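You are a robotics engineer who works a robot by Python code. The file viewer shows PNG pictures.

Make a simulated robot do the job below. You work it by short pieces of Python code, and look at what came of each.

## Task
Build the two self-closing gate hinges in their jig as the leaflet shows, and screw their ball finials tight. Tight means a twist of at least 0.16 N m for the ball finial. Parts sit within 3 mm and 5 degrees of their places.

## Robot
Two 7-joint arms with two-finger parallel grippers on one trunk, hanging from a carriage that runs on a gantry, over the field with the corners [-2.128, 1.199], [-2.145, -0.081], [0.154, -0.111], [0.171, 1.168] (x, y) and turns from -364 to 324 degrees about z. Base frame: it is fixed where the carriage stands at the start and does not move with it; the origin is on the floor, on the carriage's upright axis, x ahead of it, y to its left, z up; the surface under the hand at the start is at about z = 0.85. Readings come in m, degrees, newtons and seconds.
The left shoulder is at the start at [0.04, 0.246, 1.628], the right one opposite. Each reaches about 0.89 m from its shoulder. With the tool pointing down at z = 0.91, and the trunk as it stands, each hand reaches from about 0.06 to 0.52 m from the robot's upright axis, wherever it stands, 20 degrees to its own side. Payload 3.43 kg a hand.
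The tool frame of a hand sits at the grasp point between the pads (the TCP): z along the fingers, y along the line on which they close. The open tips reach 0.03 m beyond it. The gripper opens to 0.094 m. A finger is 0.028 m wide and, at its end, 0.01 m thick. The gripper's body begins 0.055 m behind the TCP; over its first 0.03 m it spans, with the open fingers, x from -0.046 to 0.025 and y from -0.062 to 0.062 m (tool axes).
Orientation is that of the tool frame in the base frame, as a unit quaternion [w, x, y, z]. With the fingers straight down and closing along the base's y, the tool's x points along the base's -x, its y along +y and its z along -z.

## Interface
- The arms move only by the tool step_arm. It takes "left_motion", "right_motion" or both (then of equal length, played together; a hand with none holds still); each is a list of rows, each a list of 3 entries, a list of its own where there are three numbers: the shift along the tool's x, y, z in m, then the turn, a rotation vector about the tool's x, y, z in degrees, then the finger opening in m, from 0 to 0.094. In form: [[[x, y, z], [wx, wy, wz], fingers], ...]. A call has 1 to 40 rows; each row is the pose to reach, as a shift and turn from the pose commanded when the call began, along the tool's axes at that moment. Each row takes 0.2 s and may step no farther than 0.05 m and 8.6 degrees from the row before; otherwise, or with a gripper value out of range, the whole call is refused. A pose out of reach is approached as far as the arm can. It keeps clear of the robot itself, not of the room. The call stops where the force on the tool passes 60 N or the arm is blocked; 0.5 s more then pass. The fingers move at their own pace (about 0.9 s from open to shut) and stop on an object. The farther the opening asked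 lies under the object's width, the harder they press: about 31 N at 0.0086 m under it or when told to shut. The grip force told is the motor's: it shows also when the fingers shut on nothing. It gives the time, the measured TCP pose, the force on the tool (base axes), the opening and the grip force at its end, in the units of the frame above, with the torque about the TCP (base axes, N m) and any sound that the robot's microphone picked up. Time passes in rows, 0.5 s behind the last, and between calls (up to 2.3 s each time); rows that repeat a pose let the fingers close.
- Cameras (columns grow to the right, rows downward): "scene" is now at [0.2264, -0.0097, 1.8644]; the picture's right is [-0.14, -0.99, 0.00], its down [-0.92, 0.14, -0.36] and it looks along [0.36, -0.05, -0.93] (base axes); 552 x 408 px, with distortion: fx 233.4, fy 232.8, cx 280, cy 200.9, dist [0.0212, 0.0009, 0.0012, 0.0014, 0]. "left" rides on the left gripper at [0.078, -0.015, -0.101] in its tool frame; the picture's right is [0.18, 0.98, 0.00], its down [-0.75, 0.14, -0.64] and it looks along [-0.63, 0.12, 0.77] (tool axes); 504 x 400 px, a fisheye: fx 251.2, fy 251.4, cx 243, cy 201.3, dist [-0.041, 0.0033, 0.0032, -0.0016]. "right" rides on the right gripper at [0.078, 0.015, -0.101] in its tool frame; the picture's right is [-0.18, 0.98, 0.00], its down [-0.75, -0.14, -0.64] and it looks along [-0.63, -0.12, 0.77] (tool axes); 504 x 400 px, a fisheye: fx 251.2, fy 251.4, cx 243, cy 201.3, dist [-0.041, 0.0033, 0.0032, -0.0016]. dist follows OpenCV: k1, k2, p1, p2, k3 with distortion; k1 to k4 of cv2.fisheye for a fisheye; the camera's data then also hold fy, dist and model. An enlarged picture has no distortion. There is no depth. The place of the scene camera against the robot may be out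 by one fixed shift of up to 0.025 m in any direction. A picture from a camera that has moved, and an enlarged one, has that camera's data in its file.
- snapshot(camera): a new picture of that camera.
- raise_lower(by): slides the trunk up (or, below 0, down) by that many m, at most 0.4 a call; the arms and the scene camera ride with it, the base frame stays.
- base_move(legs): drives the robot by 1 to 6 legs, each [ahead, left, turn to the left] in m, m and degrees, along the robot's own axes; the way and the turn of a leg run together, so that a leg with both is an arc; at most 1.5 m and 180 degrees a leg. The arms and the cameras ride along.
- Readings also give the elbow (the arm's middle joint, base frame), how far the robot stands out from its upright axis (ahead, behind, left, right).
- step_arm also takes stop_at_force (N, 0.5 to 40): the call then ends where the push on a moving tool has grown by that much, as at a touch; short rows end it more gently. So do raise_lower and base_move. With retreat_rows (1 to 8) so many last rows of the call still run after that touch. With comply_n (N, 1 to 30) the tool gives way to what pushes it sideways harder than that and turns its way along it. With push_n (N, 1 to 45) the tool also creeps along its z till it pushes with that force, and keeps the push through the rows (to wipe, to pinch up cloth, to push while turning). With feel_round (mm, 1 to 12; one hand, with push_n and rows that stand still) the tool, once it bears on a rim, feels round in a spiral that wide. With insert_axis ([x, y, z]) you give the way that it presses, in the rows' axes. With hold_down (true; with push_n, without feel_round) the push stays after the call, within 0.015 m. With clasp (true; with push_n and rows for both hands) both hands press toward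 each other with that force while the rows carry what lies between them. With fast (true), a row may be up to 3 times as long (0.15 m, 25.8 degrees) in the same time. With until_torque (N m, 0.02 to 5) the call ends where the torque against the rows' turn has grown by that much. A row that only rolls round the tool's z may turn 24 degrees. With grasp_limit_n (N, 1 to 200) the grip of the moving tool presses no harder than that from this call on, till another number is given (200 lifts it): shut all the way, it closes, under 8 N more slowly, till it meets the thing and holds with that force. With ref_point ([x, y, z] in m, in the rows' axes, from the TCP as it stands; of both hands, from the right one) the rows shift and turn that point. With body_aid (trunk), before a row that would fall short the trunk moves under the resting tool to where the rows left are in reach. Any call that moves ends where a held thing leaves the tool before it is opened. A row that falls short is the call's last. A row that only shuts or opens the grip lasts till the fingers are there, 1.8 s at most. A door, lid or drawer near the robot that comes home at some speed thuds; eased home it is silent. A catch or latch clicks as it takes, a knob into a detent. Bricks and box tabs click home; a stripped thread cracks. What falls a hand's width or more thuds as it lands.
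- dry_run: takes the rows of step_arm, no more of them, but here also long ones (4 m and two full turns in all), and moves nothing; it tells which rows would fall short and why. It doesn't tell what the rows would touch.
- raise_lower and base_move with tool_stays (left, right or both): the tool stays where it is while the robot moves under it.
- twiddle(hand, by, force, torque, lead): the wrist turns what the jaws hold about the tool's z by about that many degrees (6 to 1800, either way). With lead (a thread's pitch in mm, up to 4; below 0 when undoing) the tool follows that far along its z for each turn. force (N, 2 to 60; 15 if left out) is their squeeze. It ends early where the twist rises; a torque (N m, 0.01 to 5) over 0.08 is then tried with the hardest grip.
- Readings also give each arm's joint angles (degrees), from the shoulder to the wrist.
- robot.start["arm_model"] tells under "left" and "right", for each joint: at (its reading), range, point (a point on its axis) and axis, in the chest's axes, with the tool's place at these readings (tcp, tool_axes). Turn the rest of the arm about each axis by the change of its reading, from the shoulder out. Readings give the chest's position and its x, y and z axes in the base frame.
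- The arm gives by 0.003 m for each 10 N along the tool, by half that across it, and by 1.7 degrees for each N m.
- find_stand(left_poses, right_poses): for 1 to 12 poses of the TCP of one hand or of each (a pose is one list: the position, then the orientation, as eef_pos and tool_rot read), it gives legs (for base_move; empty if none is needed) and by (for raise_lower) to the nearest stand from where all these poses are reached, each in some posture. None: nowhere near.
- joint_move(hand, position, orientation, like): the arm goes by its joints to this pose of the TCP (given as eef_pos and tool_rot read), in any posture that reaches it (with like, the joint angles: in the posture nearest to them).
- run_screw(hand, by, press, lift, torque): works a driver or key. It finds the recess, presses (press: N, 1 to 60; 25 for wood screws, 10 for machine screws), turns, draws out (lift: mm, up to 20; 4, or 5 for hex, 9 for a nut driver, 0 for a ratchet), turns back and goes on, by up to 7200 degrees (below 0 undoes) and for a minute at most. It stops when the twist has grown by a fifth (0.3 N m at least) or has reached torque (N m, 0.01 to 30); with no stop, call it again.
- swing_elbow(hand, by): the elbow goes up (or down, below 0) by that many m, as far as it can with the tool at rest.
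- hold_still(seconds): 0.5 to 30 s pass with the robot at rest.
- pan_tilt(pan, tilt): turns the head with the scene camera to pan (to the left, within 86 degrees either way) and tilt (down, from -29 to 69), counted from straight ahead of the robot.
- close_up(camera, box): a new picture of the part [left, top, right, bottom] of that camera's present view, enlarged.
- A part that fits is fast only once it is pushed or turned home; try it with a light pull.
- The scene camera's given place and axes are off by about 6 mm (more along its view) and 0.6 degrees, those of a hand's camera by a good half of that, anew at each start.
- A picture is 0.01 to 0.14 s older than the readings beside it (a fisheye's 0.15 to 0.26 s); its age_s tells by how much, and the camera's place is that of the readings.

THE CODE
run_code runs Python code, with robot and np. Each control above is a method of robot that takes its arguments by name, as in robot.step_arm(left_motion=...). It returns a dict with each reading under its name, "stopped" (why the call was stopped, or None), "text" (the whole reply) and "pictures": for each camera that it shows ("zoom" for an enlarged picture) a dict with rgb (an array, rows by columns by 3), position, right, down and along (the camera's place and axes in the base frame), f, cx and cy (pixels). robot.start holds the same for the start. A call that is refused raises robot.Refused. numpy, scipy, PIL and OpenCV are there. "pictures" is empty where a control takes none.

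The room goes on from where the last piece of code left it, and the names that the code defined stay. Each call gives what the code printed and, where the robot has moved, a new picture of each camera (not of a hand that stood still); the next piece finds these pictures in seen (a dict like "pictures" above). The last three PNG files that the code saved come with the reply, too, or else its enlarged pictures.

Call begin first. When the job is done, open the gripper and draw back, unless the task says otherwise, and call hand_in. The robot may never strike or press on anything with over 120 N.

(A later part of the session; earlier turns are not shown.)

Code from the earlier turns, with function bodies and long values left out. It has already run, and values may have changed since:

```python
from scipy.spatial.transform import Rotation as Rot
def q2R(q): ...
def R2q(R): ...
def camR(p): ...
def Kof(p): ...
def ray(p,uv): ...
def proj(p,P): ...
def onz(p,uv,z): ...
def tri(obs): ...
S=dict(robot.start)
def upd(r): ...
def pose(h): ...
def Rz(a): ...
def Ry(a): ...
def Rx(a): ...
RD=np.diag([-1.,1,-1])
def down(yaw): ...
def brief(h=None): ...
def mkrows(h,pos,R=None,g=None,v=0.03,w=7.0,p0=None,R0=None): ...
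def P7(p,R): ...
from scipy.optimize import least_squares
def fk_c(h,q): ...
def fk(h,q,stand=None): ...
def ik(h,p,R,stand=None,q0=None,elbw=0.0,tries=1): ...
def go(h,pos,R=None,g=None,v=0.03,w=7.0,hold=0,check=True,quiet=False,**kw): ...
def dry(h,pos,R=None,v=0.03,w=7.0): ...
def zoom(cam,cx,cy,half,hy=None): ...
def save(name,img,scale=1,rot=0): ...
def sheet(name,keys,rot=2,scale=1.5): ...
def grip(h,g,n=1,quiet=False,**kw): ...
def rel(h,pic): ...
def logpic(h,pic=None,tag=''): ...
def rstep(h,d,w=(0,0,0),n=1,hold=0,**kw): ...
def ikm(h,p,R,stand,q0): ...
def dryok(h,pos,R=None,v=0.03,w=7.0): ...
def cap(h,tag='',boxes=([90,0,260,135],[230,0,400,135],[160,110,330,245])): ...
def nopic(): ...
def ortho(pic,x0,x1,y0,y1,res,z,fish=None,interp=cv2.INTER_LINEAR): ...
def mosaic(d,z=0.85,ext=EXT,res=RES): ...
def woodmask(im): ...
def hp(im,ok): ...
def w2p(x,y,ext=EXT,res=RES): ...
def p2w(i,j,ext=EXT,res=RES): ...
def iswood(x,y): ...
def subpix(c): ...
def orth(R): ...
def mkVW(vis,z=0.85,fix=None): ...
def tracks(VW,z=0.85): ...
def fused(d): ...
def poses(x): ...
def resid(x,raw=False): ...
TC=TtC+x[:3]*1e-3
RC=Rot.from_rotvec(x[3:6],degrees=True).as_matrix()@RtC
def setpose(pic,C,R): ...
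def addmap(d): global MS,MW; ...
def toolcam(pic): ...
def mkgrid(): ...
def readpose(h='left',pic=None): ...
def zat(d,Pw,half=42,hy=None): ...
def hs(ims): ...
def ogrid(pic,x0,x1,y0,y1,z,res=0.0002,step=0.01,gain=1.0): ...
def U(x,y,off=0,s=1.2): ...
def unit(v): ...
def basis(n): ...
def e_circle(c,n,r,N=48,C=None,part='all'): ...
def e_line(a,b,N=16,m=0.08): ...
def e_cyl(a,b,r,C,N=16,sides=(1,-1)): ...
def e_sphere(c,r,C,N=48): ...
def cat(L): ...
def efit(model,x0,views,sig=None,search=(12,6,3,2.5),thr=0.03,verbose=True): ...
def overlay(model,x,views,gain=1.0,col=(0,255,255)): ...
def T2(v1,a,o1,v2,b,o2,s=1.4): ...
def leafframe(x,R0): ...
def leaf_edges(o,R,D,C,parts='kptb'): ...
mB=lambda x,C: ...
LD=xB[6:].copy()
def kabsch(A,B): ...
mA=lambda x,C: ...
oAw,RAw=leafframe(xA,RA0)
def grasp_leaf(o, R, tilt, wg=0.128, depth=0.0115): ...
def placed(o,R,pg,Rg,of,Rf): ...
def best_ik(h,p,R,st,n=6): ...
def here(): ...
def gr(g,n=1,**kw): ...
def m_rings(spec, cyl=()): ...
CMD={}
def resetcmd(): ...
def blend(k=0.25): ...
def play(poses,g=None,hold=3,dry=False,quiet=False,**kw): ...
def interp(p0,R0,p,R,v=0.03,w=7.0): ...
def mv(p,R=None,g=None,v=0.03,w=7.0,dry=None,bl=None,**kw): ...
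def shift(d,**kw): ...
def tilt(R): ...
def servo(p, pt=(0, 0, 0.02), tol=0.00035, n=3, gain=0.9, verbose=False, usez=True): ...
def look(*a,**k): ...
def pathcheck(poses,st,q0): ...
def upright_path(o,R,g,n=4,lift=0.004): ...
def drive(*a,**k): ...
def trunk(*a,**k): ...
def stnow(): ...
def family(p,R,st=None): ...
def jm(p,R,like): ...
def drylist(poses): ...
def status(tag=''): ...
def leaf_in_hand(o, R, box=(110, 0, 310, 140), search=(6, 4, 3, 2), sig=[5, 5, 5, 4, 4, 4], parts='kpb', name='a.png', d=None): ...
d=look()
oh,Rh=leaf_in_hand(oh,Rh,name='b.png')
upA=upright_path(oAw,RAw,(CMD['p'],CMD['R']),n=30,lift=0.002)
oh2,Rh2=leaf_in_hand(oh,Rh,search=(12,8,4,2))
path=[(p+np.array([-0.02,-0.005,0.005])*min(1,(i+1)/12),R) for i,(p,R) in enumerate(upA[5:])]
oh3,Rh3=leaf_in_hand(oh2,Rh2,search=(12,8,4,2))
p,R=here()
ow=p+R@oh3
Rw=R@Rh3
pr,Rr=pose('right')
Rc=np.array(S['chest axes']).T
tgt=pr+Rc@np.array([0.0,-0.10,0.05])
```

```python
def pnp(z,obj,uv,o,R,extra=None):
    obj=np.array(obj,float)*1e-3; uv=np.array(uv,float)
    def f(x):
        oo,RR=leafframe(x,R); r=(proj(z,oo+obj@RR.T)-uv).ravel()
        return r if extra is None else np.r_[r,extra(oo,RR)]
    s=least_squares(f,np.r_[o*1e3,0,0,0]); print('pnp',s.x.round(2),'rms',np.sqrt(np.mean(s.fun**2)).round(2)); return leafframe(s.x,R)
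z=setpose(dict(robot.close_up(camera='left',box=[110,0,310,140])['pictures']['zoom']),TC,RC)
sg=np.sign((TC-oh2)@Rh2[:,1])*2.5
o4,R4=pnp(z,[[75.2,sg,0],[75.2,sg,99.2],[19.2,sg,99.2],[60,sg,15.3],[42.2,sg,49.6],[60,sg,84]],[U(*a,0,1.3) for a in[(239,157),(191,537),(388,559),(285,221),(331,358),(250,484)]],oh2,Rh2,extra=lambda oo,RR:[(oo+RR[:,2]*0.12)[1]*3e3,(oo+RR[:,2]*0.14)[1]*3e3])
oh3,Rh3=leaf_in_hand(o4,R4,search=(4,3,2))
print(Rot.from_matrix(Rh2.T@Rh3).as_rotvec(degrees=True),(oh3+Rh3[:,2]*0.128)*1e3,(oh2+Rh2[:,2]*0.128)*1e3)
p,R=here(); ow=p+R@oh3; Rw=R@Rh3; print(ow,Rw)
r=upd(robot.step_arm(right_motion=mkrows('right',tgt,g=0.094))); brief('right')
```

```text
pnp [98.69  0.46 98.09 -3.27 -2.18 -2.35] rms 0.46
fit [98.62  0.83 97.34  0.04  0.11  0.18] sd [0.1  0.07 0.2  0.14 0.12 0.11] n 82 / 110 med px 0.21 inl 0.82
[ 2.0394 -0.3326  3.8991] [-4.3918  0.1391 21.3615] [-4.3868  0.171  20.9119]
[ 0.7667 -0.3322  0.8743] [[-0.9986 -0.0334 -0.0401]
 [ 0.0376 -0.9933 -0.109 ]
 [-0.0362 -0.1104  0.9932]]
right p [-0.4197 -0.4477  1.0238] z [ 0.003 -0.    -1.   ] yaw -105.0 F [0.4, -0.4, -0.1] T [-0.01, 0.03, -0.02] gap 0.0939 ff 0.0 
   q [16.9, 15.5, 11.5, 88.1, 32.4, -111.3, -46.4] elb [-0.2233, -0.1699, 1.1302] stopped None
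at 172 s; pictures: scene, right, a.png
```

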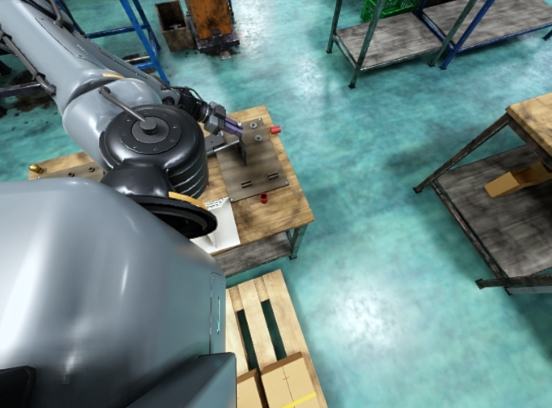

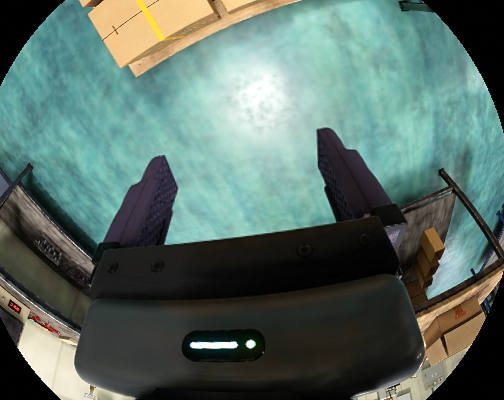

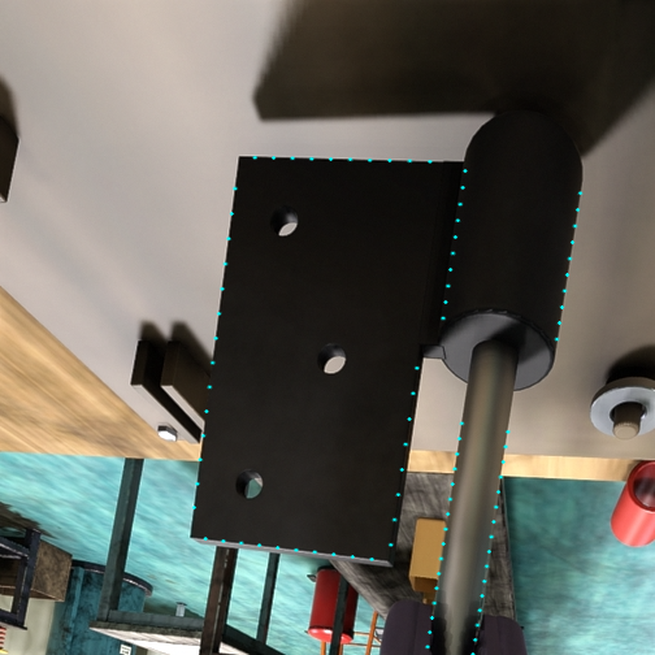

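```python
def plumb(oh,Rh,foot=None,yaw=None):
    p,R=here(); ow=p+R@oh; Rw=R@Rh; w=Rw[:,2]; ax=np.cross(w,[0,0,1]); D=Rot.from_rotvec(unit(ax)*np.arcsin(np.linalg.norm(ax))).as_matrix()
    if yaw is not None:
        u=D@Rw[:,0]; D=Rz(yaw-np.degrees(np.arctan2(u[1],u[0])))@D
    foot=ow if foot is None else np.array(foot)
    return foot+D@(p-ow),D@R
resetcmd()
tg=plumb(oh3,Rh3,foot=[0.765,-0.335,0.872])
mv(*tg,w=2.0,v=0.005,dry=True)
oh4,Rh4=leaf_in_hand(oh3,Rh3,search=(5,3,2))
p,R=here(); ow=p+R@oh4; Rw=R@Rh4; print(ow,Rw)
```

```text
mv F [1.1, -0.2, -5.4] T [0.06, -0.19, 0.01] gap 0.0117 ff 30.7 p [0.7691, -0.3203, 1.01] q [82, 136, -146, 93, 14, 36, 60] STOP stopped in row 4 (right hand): the arm was blocked (arm near the robot's body); the commanded p
Traceback (most recent call last):
  File "code53", line 10, in <module>
    mv(*tg,w=2.0,v=0.005,dry=True)
    ~~^^^^^^^^^^^^^^^^^^^^^^^^^^^^
  File "code37", line 32, in mv
    return play(ps,g=g,dry=dry,**kw)
  File "code37", line 20, in play
    if r['stopped'] and not any(k in kw for k in('stop_at_force','until_torque','feel_round')): raise RuntimeError('stopped '+str(r['stopped']))
                                                                                                ^^^^^^^^^^^^^^^^^^^^^^^^^^^^^^^^^^^^^^^^^^^^^^^^
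RuntimeError: stopped stopped in row 4 (right hand): the arm was blocked (arm near the robot's body); the commanded pose is now the measured one
at 173 s; pictures: scene, left
```

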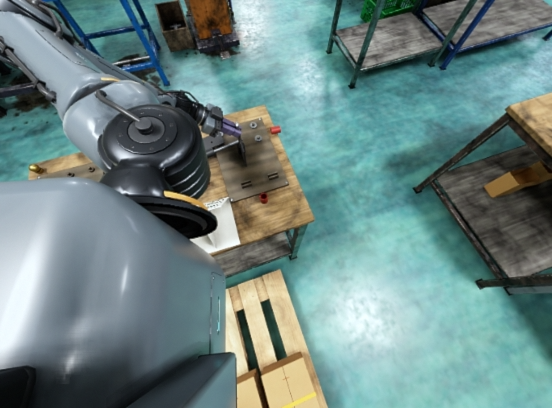

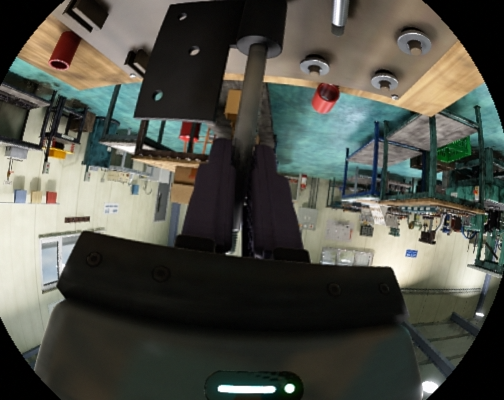

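```python
print(S['text'])
r=upd(robot.pan_tilt(pan=20,tilt=60)); print(r['text'])
```

```text
time: 173.0
left_eef_pos: [0.7691, -0.3203, 1.01]
left_tool_rot: [0.258, 0.721, 0.544, -0.344]
left_contact_force: [1.1, -0.2, -5.4]
left_torque: [0.06, -0.19, 0.01]
left_finger_gap: 0.0117
left_finger_force: 30.7
left_joint angles: [82.1, 135.8, -146.4, 92.9, 14.2, 35.7, 60.0]
left_elbow: [0.6768, -0.0405, 1.4364]
right_eef_pos: [-0.4198, -0.4477, 1.0237]
right_tool_rot: [0.001, 0.793, 0.609, 0.0]
right_contact_force: [0.1, 0.5, 0.1]
right_torque: [-0.02, 0.01, 0.03]
right_finger_gap: 0.0939
right_finger_force: 0.2
right_joint angles: [16.9, 15.5, 11.4, 88.2, 32.4, -111.2, -46.3]
right_elbow: [-0.2233, -0.1699, 1.1302]
left joints allow a turn about the tool's z of: [230.0, -120.0]
trunk travel left (down, up): [-0.584, 0.197]
robot x, y, heading: [0.1522, -0.099, -104.8]
stands out: [0.54, 0.273, 0.711, 0.523]
chest position: [0.1491, -0.0977, 1.4311]
chest axes: [[-0.2593, -0.9658, -0.0001], [0.9658, -0.2593, -0.0005], [0.0005, -0.0002, 1.0]]
head pan, tilt: [85.1, 66.0]
stops so far: 3
stopped in row 4 (right hand): the arm was blocked (arm near the robot's body); the commanded pose is now the measured one
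time: 174.8
left_eef_pos: [0.7696, -0.32, 1.0099]
left_tool_rot: [0.258, 0.72, 0.544, -0.345]
left_contact_force: [0.7, 0.3, -5.4]
left_torque: [0.11, -0.1, 0.01]
left_finger_gap: 0.0117
left_finger_force: 30.9
left_joint angles: [82.4, 135.9, -146.6, 92.7, 14.2, 36.0, 60.0]
left_elbow: [0.6756, -0.0418, 1.4331]
right_eef_pos: [-0.4197, -0.4478, 1.0238]
right_tool_rot: [0.001, 0.793, 0.609, 0.0]
right_contact_force: [-0.4, 0.0, 0.0]
right_torque: [-0.01, -0.03, 0.01]
right_finger_gap: 0.0939
right_finger_force: 0.2
right_joint angles: [16.9, 15.5, 11.4, 88.2, 32.4, -111.2, -46.3]
right_elbow: [-0.2233, -0.1699, 1.1302]
trunk travel left (down, up): [-0.584, 0.197]
robot x, y, heading: [0.1522, -0.099, -104.8]
stands out: [0.54, 0.273, 0.711, 0.522]
chest position: [0.1492, -0.0978, 1.4311]
chest axes: [[-0.2593, -0.9658, 0.0], [0.9658, -0.2593, -0.0004], [0.0004, -0.0002, 1.0]]
head pan, tilt: [20.0, 60.0]
stops so far: 3
at 175 s; pictures: scene
```

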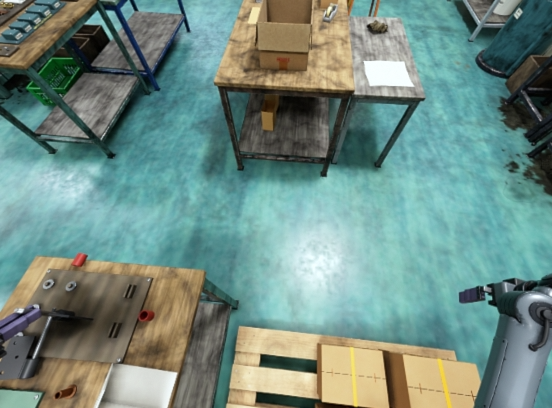

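```python
resetcmd()
oh4,Rh4=leaf_in_hand(oh3,Rh3,search=(5,3,2))
p,R=here(); ow=p+R@oh4; Rw=R@Rh4; print(ow,Rw[:,2])
tg=plumb(oh4,Rh4,foot=[0.765,-0.335,0.870])
mv(*tg,w=1.5,v=0.004,dry=True)
oh4,Rh4=leaf_in_hand(oh4,Rh4,search=(5,3,2))
p,R=here(); ow=p+R@oh4; Rw=R@Rh4; print(ow,Rw)
```

```text
fit [98.61  0.82 97.3  -0.03 -0.02 -0.  ] sd [0.1  0.07 0.21 0.14 0.12 0.11] n 82 / 110 med px 0.19 inl 0.82
[ 0.7657 -0.334   0.8713] [-0.0144 -0.0414  0.999 ]
mv F [0.2, -0.5, -5.4] T [0.08, -0.12, -0.01] gap 0.0117 ff 30.9 p [0.7683, -0.3207, 1.0096] q [82, 136, -146, 93, 14, 36, 60] STOP stopped in row 2 (right hand): the arm was blocked (arm near the robot's body); the commanded p
Traceback (most recent call last):
  File "code55", line 6, in <module>
    mv(*tg,w=1.5,v=0.004,dry=True)
    ~~^^^^^^^^^^^^^^^^^^^^^^^^^^^^
  File "code37", line 32, in mv
    return play(ps,g=g,dry=dry,**kw)
  File "code37", line 20, in play
    if r['stopped'] and not any(k in kw for k in('stop_at_force','until_torque','feel_round')): raise RuntimeError('stopped '+str(r['stopped']))
                                                                                                ^^^^^^^^^^^^^^^^^^^^^^^^^^^^^^^^^^^^^^^^^^^^^^^^
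RuntimeError: stopped stopped in row 2 (right hand): the arm was blocked (arm near the robot's body); the commanded pose is now the measured one
at 175 s; pictures: scene, a.png
```

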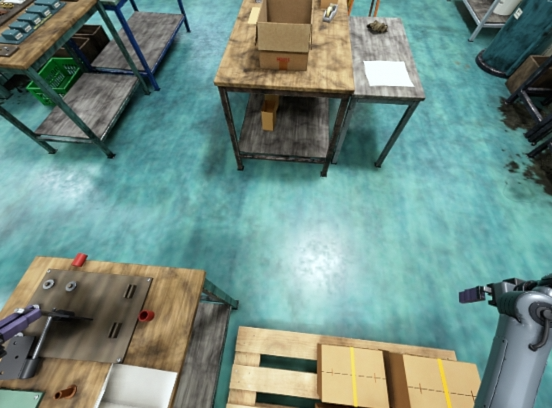

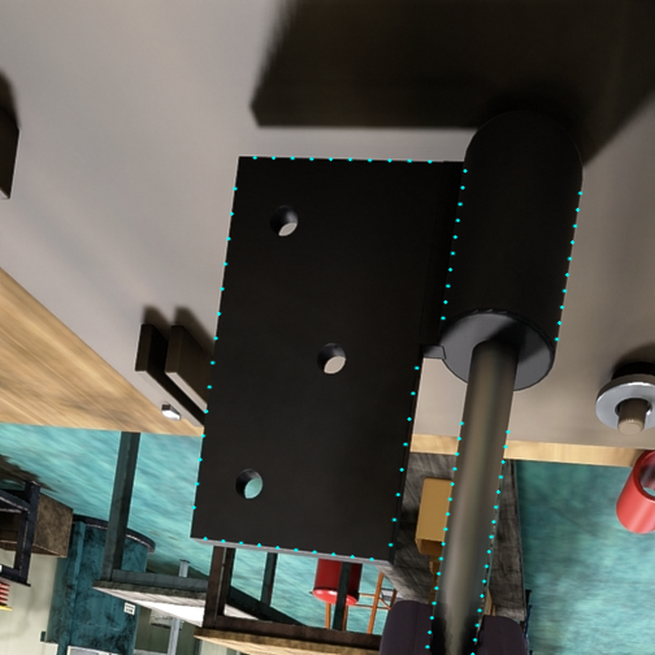

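```python
trunk(1.46)
r=upd(robot.base_move(legs=[[0,0,30]],tool_stays='left')); status('turn'); print(S['robot x, y, heading'],S['chest position'],S['left_elbow'])
```

```text
chest [0.1492, -0.0978, 1.4311]
trunk F [0.5, -0.5, -5.2] T [0.11, -0.15, 0.02] gap 0.0117 ff 30.8 p [0.7681, -0.3206, 1.0098] q [82, 136, -146, 93, 14, 36, 60] STOP the arm was blocked (arm near the robot's body); the commanded pose is now the measured one
turn F [0.2, 0.1, -6.1] T [0.07, -0.14, -0.03] gap 0.0117 ff 30.8 p [0.7684, -0.3205, 1.01] q [86, 97, -138, 95, 5, 24, 64] 
[0.1454, -0.0979, -75.0] [0.1491, -0.0978, 1.4311] [0.7202, 0.0391, 1.408]
at 181 s; pictures: scene, right
```

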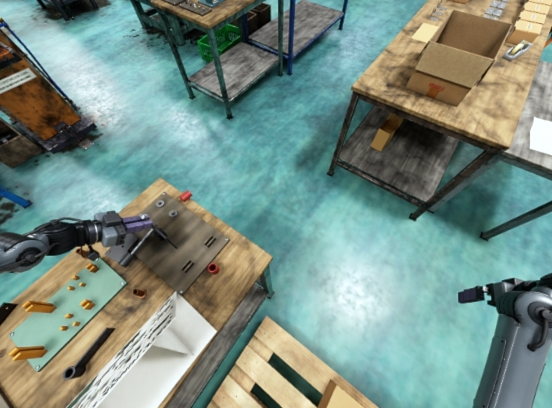

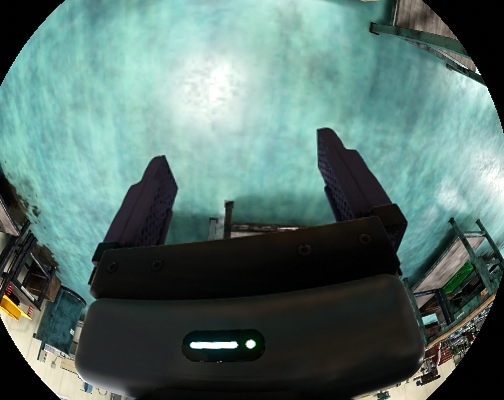

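```python
resetcmd()
oh4,Rh4=leaf_in_hand(oh4,Rh4,search=(5,3,2))
p,R=here(); ow=p+R@oh4; Rw=R@Rh4; print(ow,Rw[:,2])
tg=plumb(oh4,Rh4,foot=[0.765,-0.335,0.870])
mv(*tg,w=1.5,v=0.004,dry=True)
oh4,Rh4=leaf_in_hand(oh4,Rh4,search=(5,3,2))
p,R=here(); ow=p+R@oh4; Rw=R@Rh4; print(ow,Rw)
```

```text
fit [98.63  0.81 97.32  0.05 -0.    0.01] sd [0.1  0.07 0.2  0.14 0.12 0.11] n 81 / 110 med px 0.22 inl 0.79
[ 0.7659 -0.3333  0.8722] [-0.0151 -0.0454  0.9989]
mv F [0.3, -1.1, -5.7] T [0.11, -0.13, 0.03] gap 0.0117 ff 31.0 p [0.7698, -0.3163, 1.006] q [86, 96, -141, 93, 12, 26, 66] 
fit [98.64  0.79 97.27 -0.04 -0.03 -0.03] sd [0.1  0.07 0.21 0.15 0.12 0.12] n 88 / 110 med px 0.26 inl 0.80
[ 0.7649 -0.3348  0.8689] [[-0.9994 -0.0349 -0.0008]
 [ 0.0349 -0.9994 -0.006 ]
 [-0.0006 -0.006   1.    ]]
at 182 s; pictures: scene, left, a.png
```

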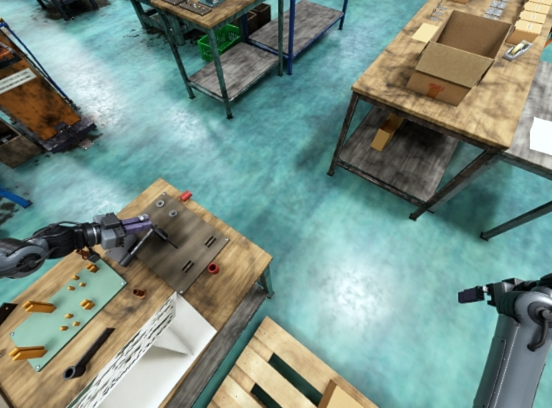

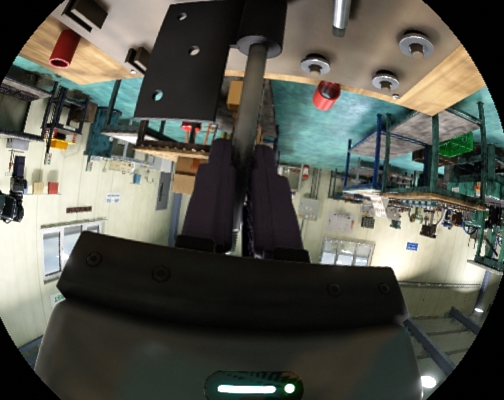

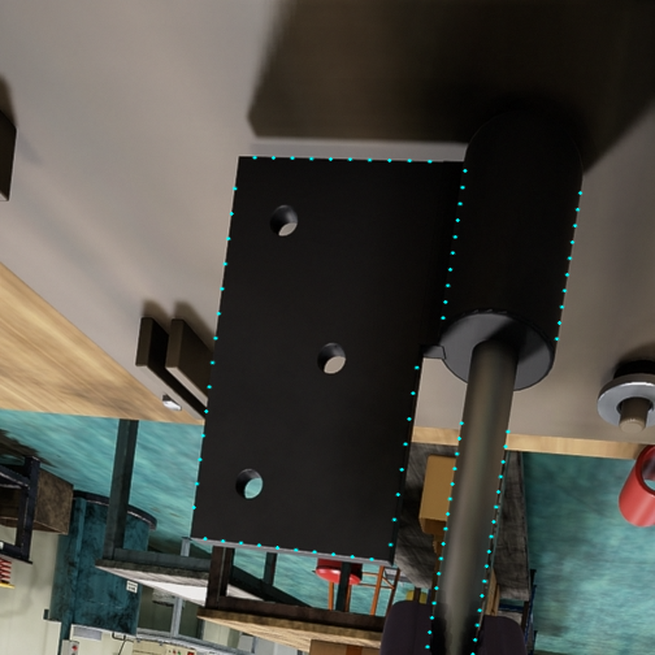

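```python
shift([0,0,-0.009],v=0.001,stop_at_force=5)
upd(robot.hold_still(seconds=0.8)); status()
oh4,Rh4=leaf_in_hand(oh4,Rh4,search=(5,3,2))
p,R=here(); ow=p+R@oh4; Rw=R@Rh4; print(ow,Rw[:,2])
```

```text
mv F [-0.6, 0.4, -3.1] T [0.09, -0.13, 0.0] gap 0.0117 ff 30.6 p [0.7694, -0.3157, 1.0011] q [81, 93, -140, 92, 17, 26, 68] STOP stopped in row 10 (left hand): the force on the tool changed by as much as was asked; the comma
 F [-0.1, 0.6, -1.9] T [0.1, -0.13, 0.02] gap 0.0117 ff 31.1 p [0.7693, -0.3157, 1.0011] q [81, 93, -140, 92, 17, 26, 68] 
fit [99.08  0.64 96.57 -0.43 -0.1  -0.4 ] sd [0.16 0.08 0.29 0.2  0.15 0.17] n 85 / 110 med px 0.19 inl 0.75
[ 0.7651 -0.3341  0.8632] [ 0.     -0.0007  1.    ]
at 185 s; pictures: scene, left, a.png
```

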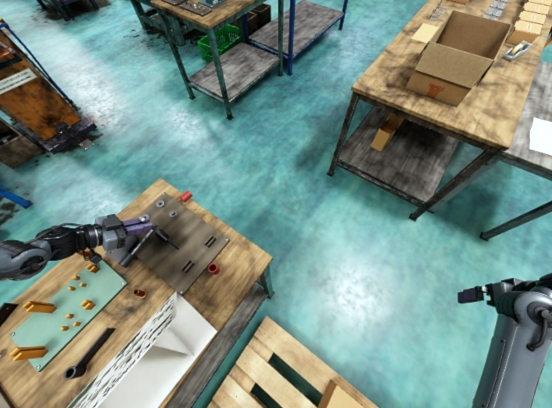

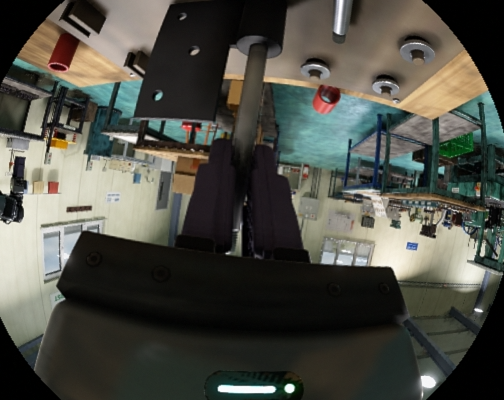

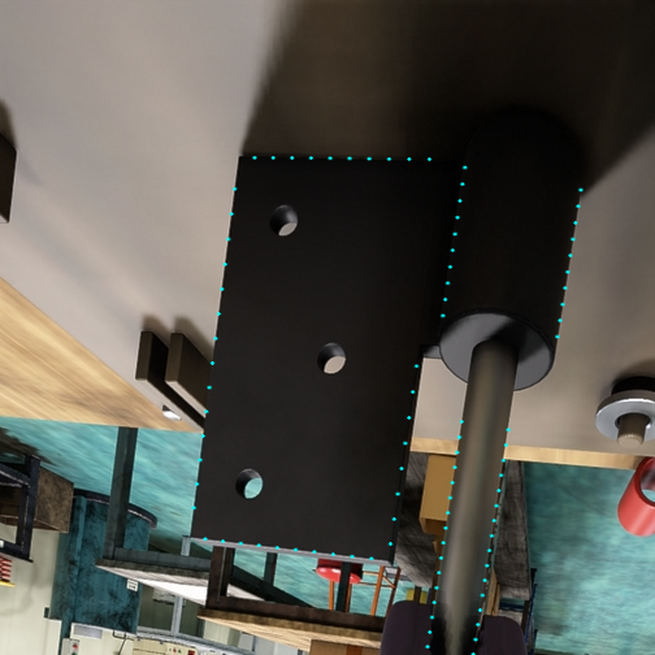

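```python
gr(0.016,n=2); gr(0.034)
oh5,Rh5=leaf_in_hand(oh4,Rh4,search=(5,3,2))
p,R=here(); oA2=p+R@oh5; RA2=R@Rh5; print(oA2,RA2[:,2])
shift(-0.04*R[:,2]+[0,0,0.02],v=0.008)
shift([0,0,0.06])
```

```text
grip F [-0.4, 0.2, -0.5] T [0.0, 0.01, -0.02] gap 0.0155 ff 0.0 p [0.7695, -0.3161, 1.0013] q [81, 93, -140, 92, 17, 26, 68] 
grip F [0.1, 0.8, 0.5] T [-0.04, -0.02, 0.02] gap 0.0347 ff 0.1 p [0.7695, -0.3161, 1.0012] q [81, 93, -140, 92, 17, 26, 68] 
fit [99.36  0.4  96.52 -0.11  0.37  0.3 ] sd [0.15 0.08 0.28 0.19 0.14 0.17] n 83 / 110 med px 0.15 inl 0.84
[ 0.7652 -0.3342  0.8631] [-0.0069 -0.0053  1.    ]
mv F [0.0, -0.1, 0.9] T [-0.01, 0.0, -0.04] gap 0.0347 ff 0.1 p [0.7791, -0.2865, 1.0441] q [76, 103, -127, 97, 5, 30, 62] 
mv F [0.4, 0.9, -0.4] T [-0.01, -0.01, 0.0] gap 0.0347 ff 0.0 p [0.7781, -0.285, 1.1042] q [74, 111, -113, 104, -7, 30, 61]
at 191 s; pictures: scene, left, a.png
```

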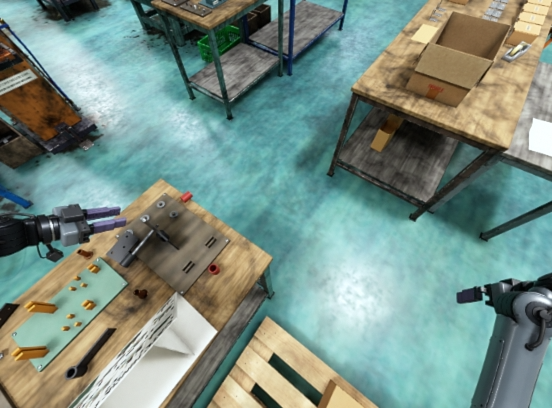

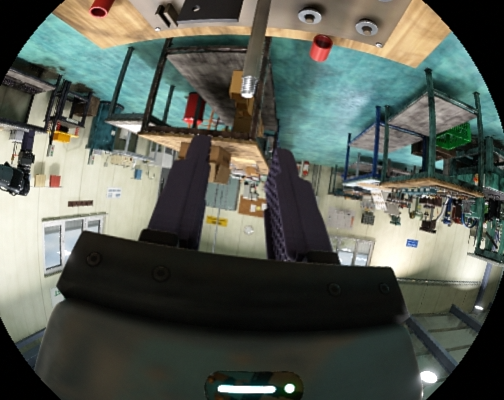

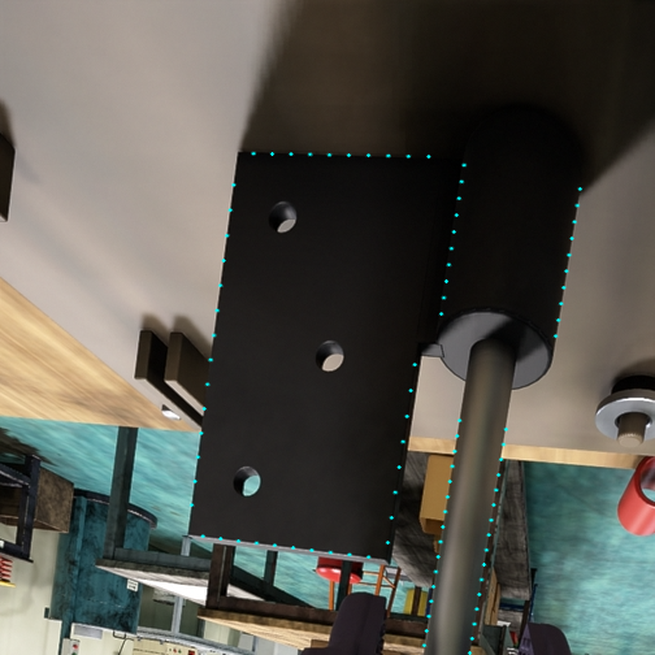

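```python
trunk(1.58)
assert not S['stopped']
mv([0.775,-0.30,1.17],down(-150))
mv([0.765,-0.334,1.11],down(88))
d=look()
def upframe(yaw): return Rz(yaw)   # columns: plate direction, normal, pin
def m_standing(parts='kptb'): return lambda x,C: leaf_edges(np.array(x[:3])*1e-3,Rx(x[4])@Ry(x[5])@Rz(x[3]),LD,C,parts)
z=zat(d,oA2+[-0.02,0,0.1],80)
ms=m_standing(); xs=efit(ms,[*oA2*1e3,178,0,0],[z],sig=[3,3,.5,3,.05,.05],search=(6,4,2,2)); save('a.png',overlay(ms,xs,[z],gain=1.3),1.3)
```

```text
chest [0.1501, -0.0983, 1.4466]
trunk F [-0.3, -0.4, 0.4] T [-0.01, -0.01, -0.03] gap 0.0347 ff 0.1 p [0.779, -0.2866, 1.1183] q [72, 112, -112, 104, -7, 30, 61] STOP the arm was blocked (arm near the robot's body); the commanded pose is now the measured one
Traceback (most recent call last):
  File "code60", line 3, in <module>
    assert not S['stopped']
           ^^^^^^^^^^^^^^^^
AssertionError
at 192 s; pictures: scene, right, left
```

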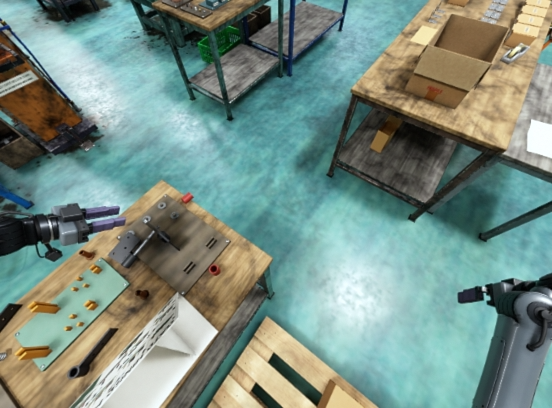

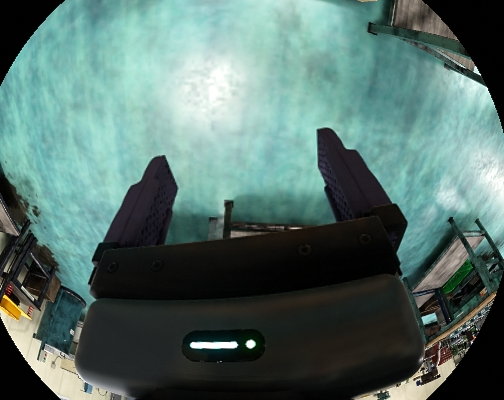

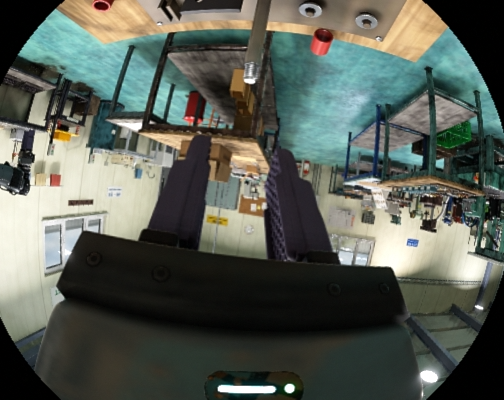

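```python
print(S['text'])
ims=[]
for pan,tl in((-60,65),(0,69)):
    r=upd(robot.pan_tilt(pan=pan,tilt=tl)); ims.append(robot.snapshot(camera='scene')['pictures']['scene']['rgb'])
save('a.png',hs(ims),1.3)
```

```text
time: 191.6
left_eef_pos: [0.779, -0.2866, 1.1183]
left_tool_rot: [0.268, 0.713, 0.538, -0.361]
left_contact_force: [-0.3, -0.4, 0.4]
left_torque: [-0.01, -0.01, -0.03]
left_finger_gap: 0.0347
left_finger_force: 0.1
left_joint angles: [72.3, 111.5, -111.6, 104.2, -6.8, 29.9, 61.2]
left_elbow: [0.6867, 0.1032, 1.4669]
right_eef_pos: [-0.1677, -0.6873, 1.0378]
right_tool_rot: [0.0, 0.609, 0.793, 0.0]
right_contact_force: [-1.0, -0.2, 0.6]
right_torque: [0.02, 0.02, -0.03]
right_finger_gap: 0.0939
right_finger_force: 0.0
right_joint angles: [16.8, 15.3, 11.5, 87.9, 32.3, -110.8, -46.4]
right_elbow: [-0.138, -0.3454, 1.145]
trunk travel left (down, up): [-0.598, 0.183]
robot x, y, heading: [0.1454, -0.0978, -75.0]
stands out: [0.54, 0.131, 0.694, 0.522]
chest position: [0.1501, -0.0983, 1.4466]
chest axes: [[0.2593, -0.9658, 0.0002], [0.9658, 0.2593, 0.0], [0.0, 0.0002, 1.0]]
head pan, tilt: [20.0, 60.0]
stops so far: 6
stopped: the arm was blocked (arm near the robot's body); the commanded pose is now the measured one
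at 195 s; pictures: scene, a.png
```

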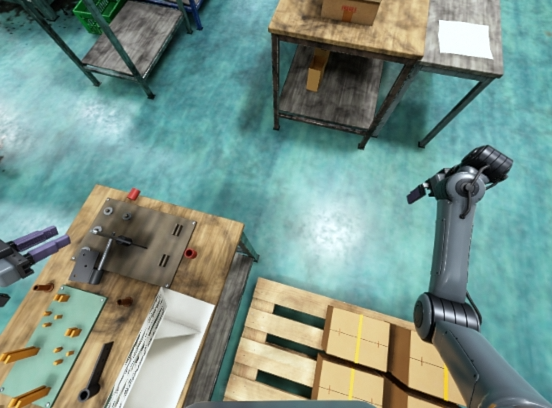

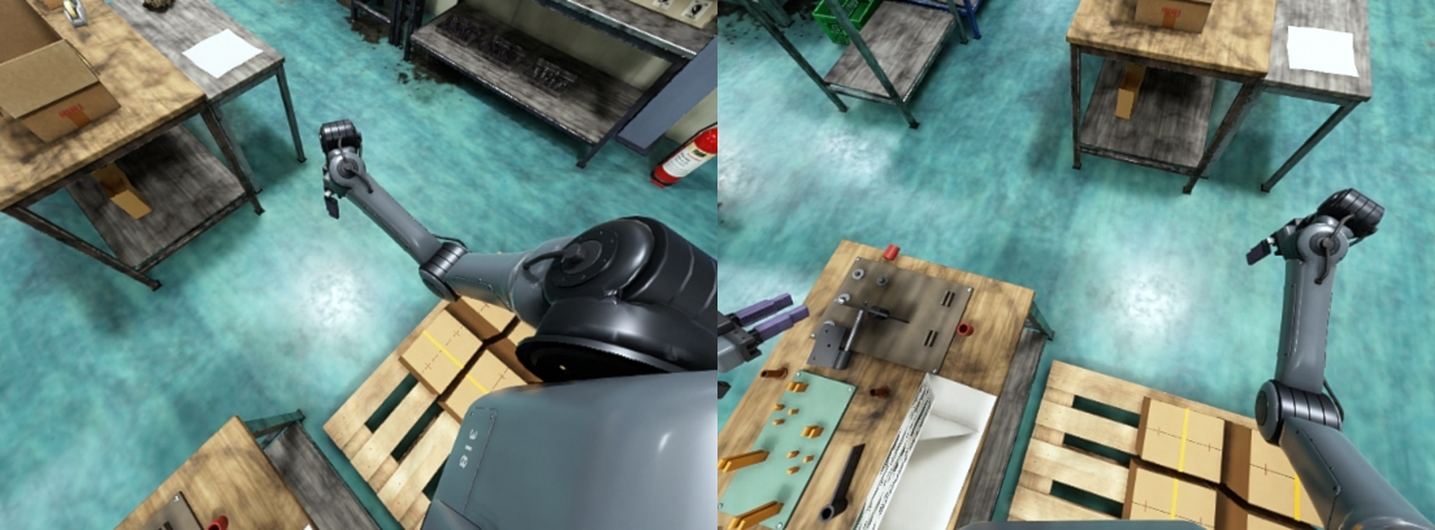

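```python
upd(robot.pan_tilt(pan=35,tilt=62))
r=upd(robot.swing_elbow(hand='left',by=-0.08)); status('swing'); print(S['left_elbow']); resetcmd()
mv([0.775,-0.30,1.13],down(-130)); print(S['left_elbow'],S['chest position'])
trunk(1.58)
```

```text
swing F [0.0, -0.3, -0.2] T [0.0, -0.01, -0.02] gap 0.0347 ff 0.1 p [0.7789, -0.2868, 1.1165] q [108, 120, -126, 103, -35, 26, 48] 
[0.6605, 0.1377, 1.3842]
mv F [-0.4, -0.3, 0.2] T [0.01, -0.01, 0.01] gap 0.0347 ff 0.1 p [0.7759, -0.3003, 1.1317] q [95, 89, -103, 102, -82, -2, 48] 
[0.7367, -0.0201, 1.4402] [0.1492, -0.0985, 1.4441]
chest [0.1496, -0.0988, 1.4584]
trunk F [1.1, -0.2, 0.5] T [-0.02, 0.01, 0.01] gap 0.0347 ff 0.1 p [0.7743, -0.3012, 1.1449] q [101, 89, -110, 102, -82, -2, 48] STOP the arm was blocked (arm near the robot's body); the commanded pose is now the measured one
at 202 s; pictures: scene, right, left
```

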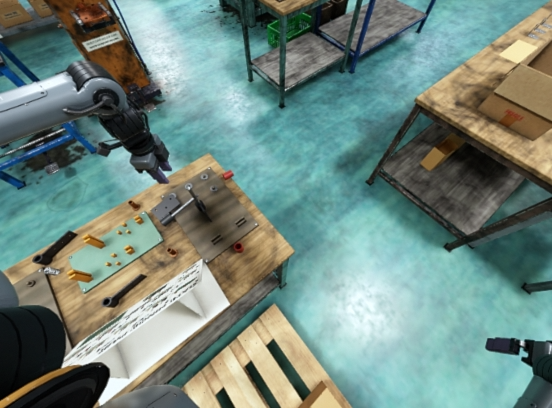

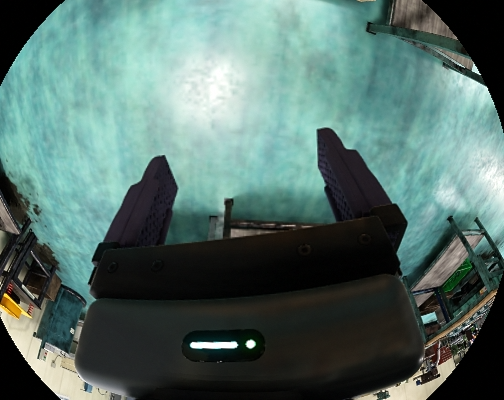

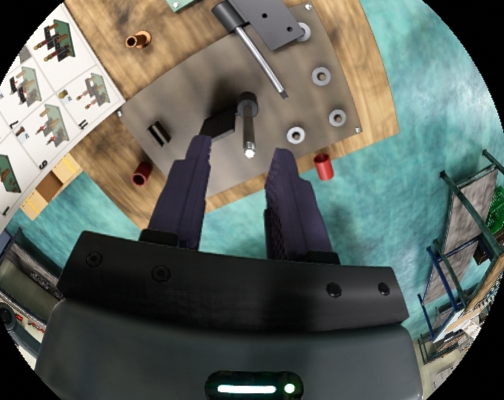

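```python
r=upd(robot.swing_elbow(hand='right',by=0.10)); brief('right'); print(S['chest position'])
trunk(S['chest position'][2]+0.03); brief('right')
```

```text
right p [-0.1689 -0.6867  1.0517] z [-0.001 -0.002 -1.   ] yaw -74.9 F [-0.5, 1.2, 0.5] T [0.0, -0.02, 0.03] gap 0.0939 ff 0.0 
   q [18.7, 21.9, 0.6, 84.2, 56.3, -114.7, -61.6] elb [-0.1641, -0.3608, 1.1701] stopped None
[0.1494, -0.0986, 1.4579]
chest [0.15, -0.0977, 1.4858]
trunk F [-0.9, 0.2, -1.2] T [-0.02, -0.01, 0.0] gap 0.0347 ff 0.2 p [0.7762, -0.2991, 1.175] q [98, 89, -106, 102, -82, -2, 48] 
right p [-0.1682 -0.6875  1.0803] z [ 0.  0. -1.] yaw -75.0 F [-0.7, 0.2, -0.9] T [0.05, 0.01, 0.01] gap 0.0939 ff 0.0 
   q [18.9, 22.3, 0.0, 84.2, 57.1, -115.4, -62.0] elb [-0.1696, -0.3582, 1.1986] stopped None
at 204 s; pictures: scene, right, left
```

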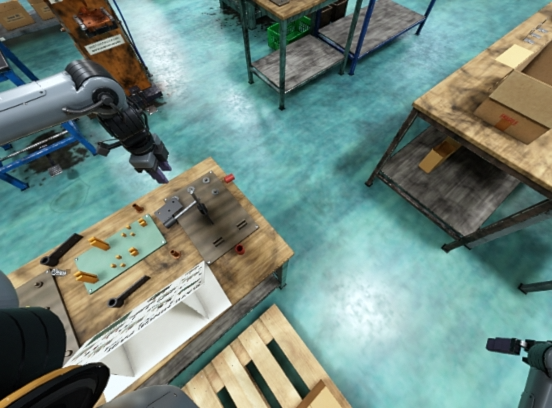

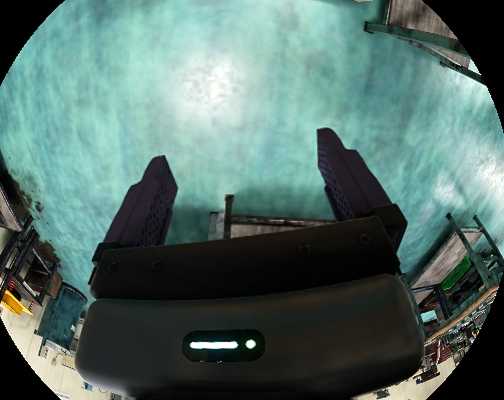

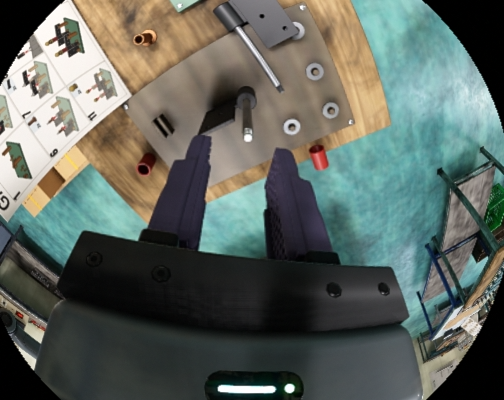

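```python
pr,Rr=pose('right'); Rc=np.array(S['chest axes']).T
R2=Rc@Ry(-45)@RD; wr=pr-0.19*Rr[:,2]; p2=wr+Rc@np.array([-0.05,-0.03,-0.03])+0.19*R2[:,2]
print(p2,robot.dry_run(right_motion=mkrows('right',p2,R2,g=0.094))['text'])
r=upd(robot.step_arm(right_motion=mkrows('right',p2,R2,g=0.094))); brief('right')
trunk(1.58); brief('right')
```

```text
[-0.1753 -0.7767  1.1059] every row is in reach
right p [-0.1746 -0.7769  1.1059] z [ 0.183 -0.683 -0.707] yaw -74.5 F [-0.2, 0.3, -0.8] T [0.0, 0.0, -0.02] gap 0.0939 ff 0.2 
   q [47.1, -18.3, 71.2, 91.9, 27.8, -73.4, -99.3] elb [0.0631, -0.4207, 1.2667] stopped None
chest [0.1513, -0.0997, 1.5792]
trunk F [-0.4, -1.0, -0.2] T [0.0, -0.03, 0.0] gap 0.0347 ff 0.1 p [0.7759, -0.3007, 1.2645] q [97, 89, -106, 102, -82, -2, 48] 
right p [-0.1745 -0.7766  1.1979] z [ 0.182 -0.682 -0.708] yaw -74.4 F [0.5, 0.2, 1.3] T [0.0, 0.0, -0.01] gap 0.0939 ff 0.1 
   q [47.4, -18.4, 71.4, 91.8, 28.8, -73.1, -100.4] elb [0.0639, -0.4252, 1.362] stopped None
at 207 s; pictures: scene, right, left
```

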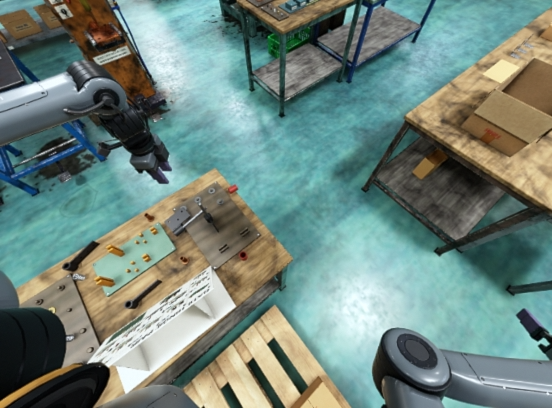

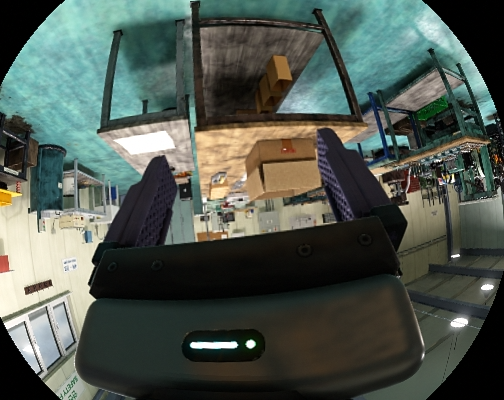

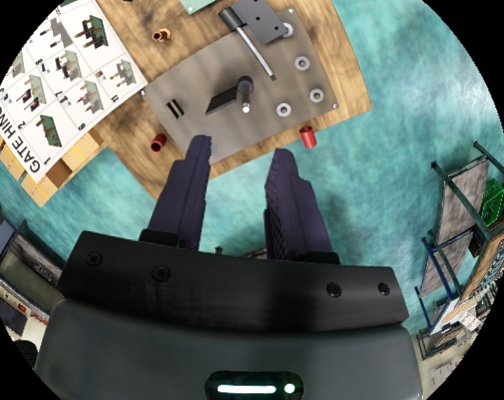

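```python
mv([0.775,-0.32,1.15],down(-170))
mv([0.765,-0.334,1.11],down(88))
d=look()
def m_standing(parts='kptb'): return lambda x,C: leaf_edges(np.array(x[:3])*1e-3,Rx(x[4])@Ry(x[5])@Rz(x[3]),LD,C,parts)
z=zat(d,oA2+[-0.02,0,0.1],80)
ms=m_standing(); xs=efit(ms,[*oA2*1e3,182,0,0],[z],sig=[3,3,.5,3,.05,.05],search=(6,4,2,2)); save('a.png',overlay(ms,xs,[z],gain=1.3),1.3)
```

```text
mv F [0.0, 0.9, -0.2] T [0.0, 0.0, 0.0] gap 0.0347 ff 0.0 p [0.7734, -0.3199, 1.1523] q [84, 80, -112, 92, -61, -2, 7] 
mv F [-0.5, 0.2, 0.2] T [0.0, 0.01, 0.01] gap 0.0347 ff 0.1 p [0.7637, -0.3349, 1.1112] q [88, 73, -126, 88, -52, 0, -91] 
look n 324 med 0.18 corr [ 0.04  1.43 -0.07 -0.05 -0.08 -0.03] sig [0.08 0.04 0.03] p [ 0.7639 -0.3337  1.1116] z [-0.003  -0.0002 -1.    ] yaw 87.75
fit [ 763.64 -333.41  862.5   177.61   -0.03   -0.09] sd [0.08 0.2  0.38 0.13 0.05 0.03] n 120 / 128 med px 0.29 inl 0.82
at 213 s; pictures: scene, left, z.png, a.png
```

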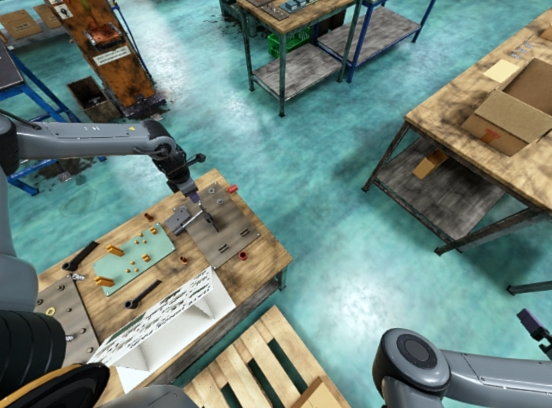

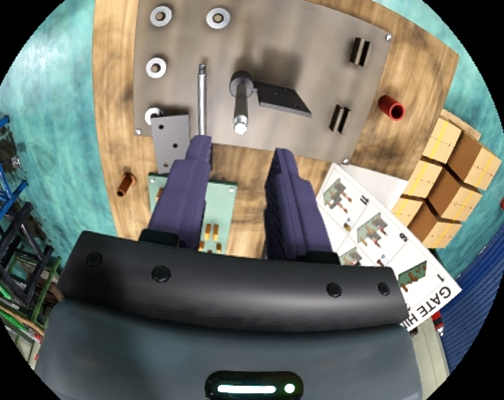

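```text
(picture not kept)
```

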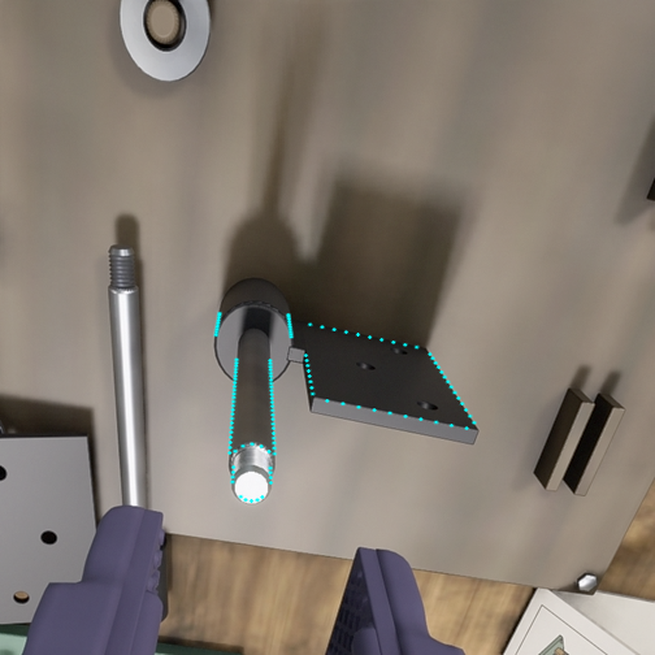

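```python
zA1=z
mv([0.7636,-0.3334,1.075],down(87.6),bl=True); d=look(); zA2=zat(d,oA2+[-0.015,0,0.11],75)
def m_up(x,C):
    o=np.array(x[:3])*1e-3; R=Rx(x[4])@Ry(x[5])@Rz(x[3]); w=R[:,2]; D=LD.copy(); D[1]=x[6]
    u,v=R[:,0],R[:,1]; top=o+w*LD[8]*1e-3
    L=[leaf_edges(o,R,D,C,'kpb'),e_circle(o+w*x[7]*1e-3,w,x[8]*1e-3,32),e_circle(o+w*x[6]*1e-3,w,x[9]*1e-3,32,C,'near')]
    sg=-np.sign((C-o)@v); L.append(e_line(top+v*sg*0.0025+u*0.0192,top+v*sg*0.0025+u*0.0752,10))
    return cat(L)
xu=efit(m_up,[763.6,-333.4,863.5,177.6,0,0,40,170.5,3.8,13.5],[zA1,zA2],sig=[3,3,1,3,.05,.05,3,2,.5,1],search=(5,3,2,2)); save('a.png',overlay(m_up,xu,[zA1,zA2],gain=1.3),1.4)
```

```text
mv F [-0.7, -0.3, 0.2] T [-0.02, 0.0, 0.04] gap 0.0347 ff 0.1 p [0.762, -0.3312, 1.0753] q [82, 70, -126, 84, -46, 1, -91] 
look n 282 med 0.15 corr [ 0.74  1.17  0.61  0.04  0.07 -0.04] sig [0.07 0.04 0.03] p [ 0.7635 -0.3314  1.0752] z [-0.0032 -0.0001 -1.    ] yaw 87.85
fit [ 763.52 -333.89  862.24  177.15   -0.04   -0.03   44.35  172.67    4.02   14.03] sd [0.05 0.14 0.24 0.09 0.04 0.02 0.79 0.19 0.02 0.1 ] n 326 / 336 med px 0.21 inl 0.88
at 214 s; pictures: scene, left, z.png, a.png
```

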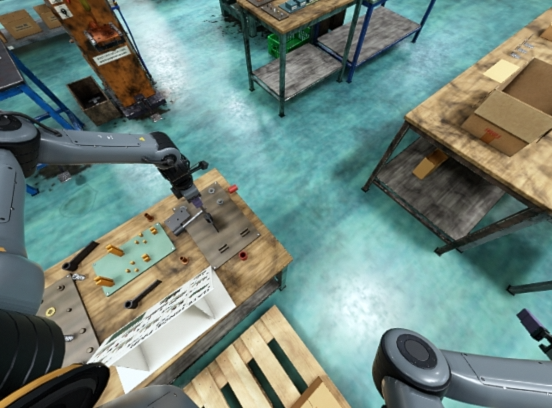

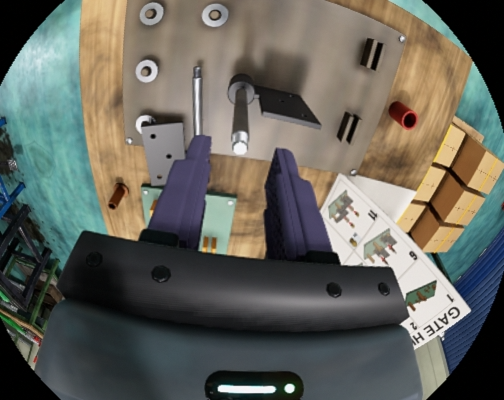

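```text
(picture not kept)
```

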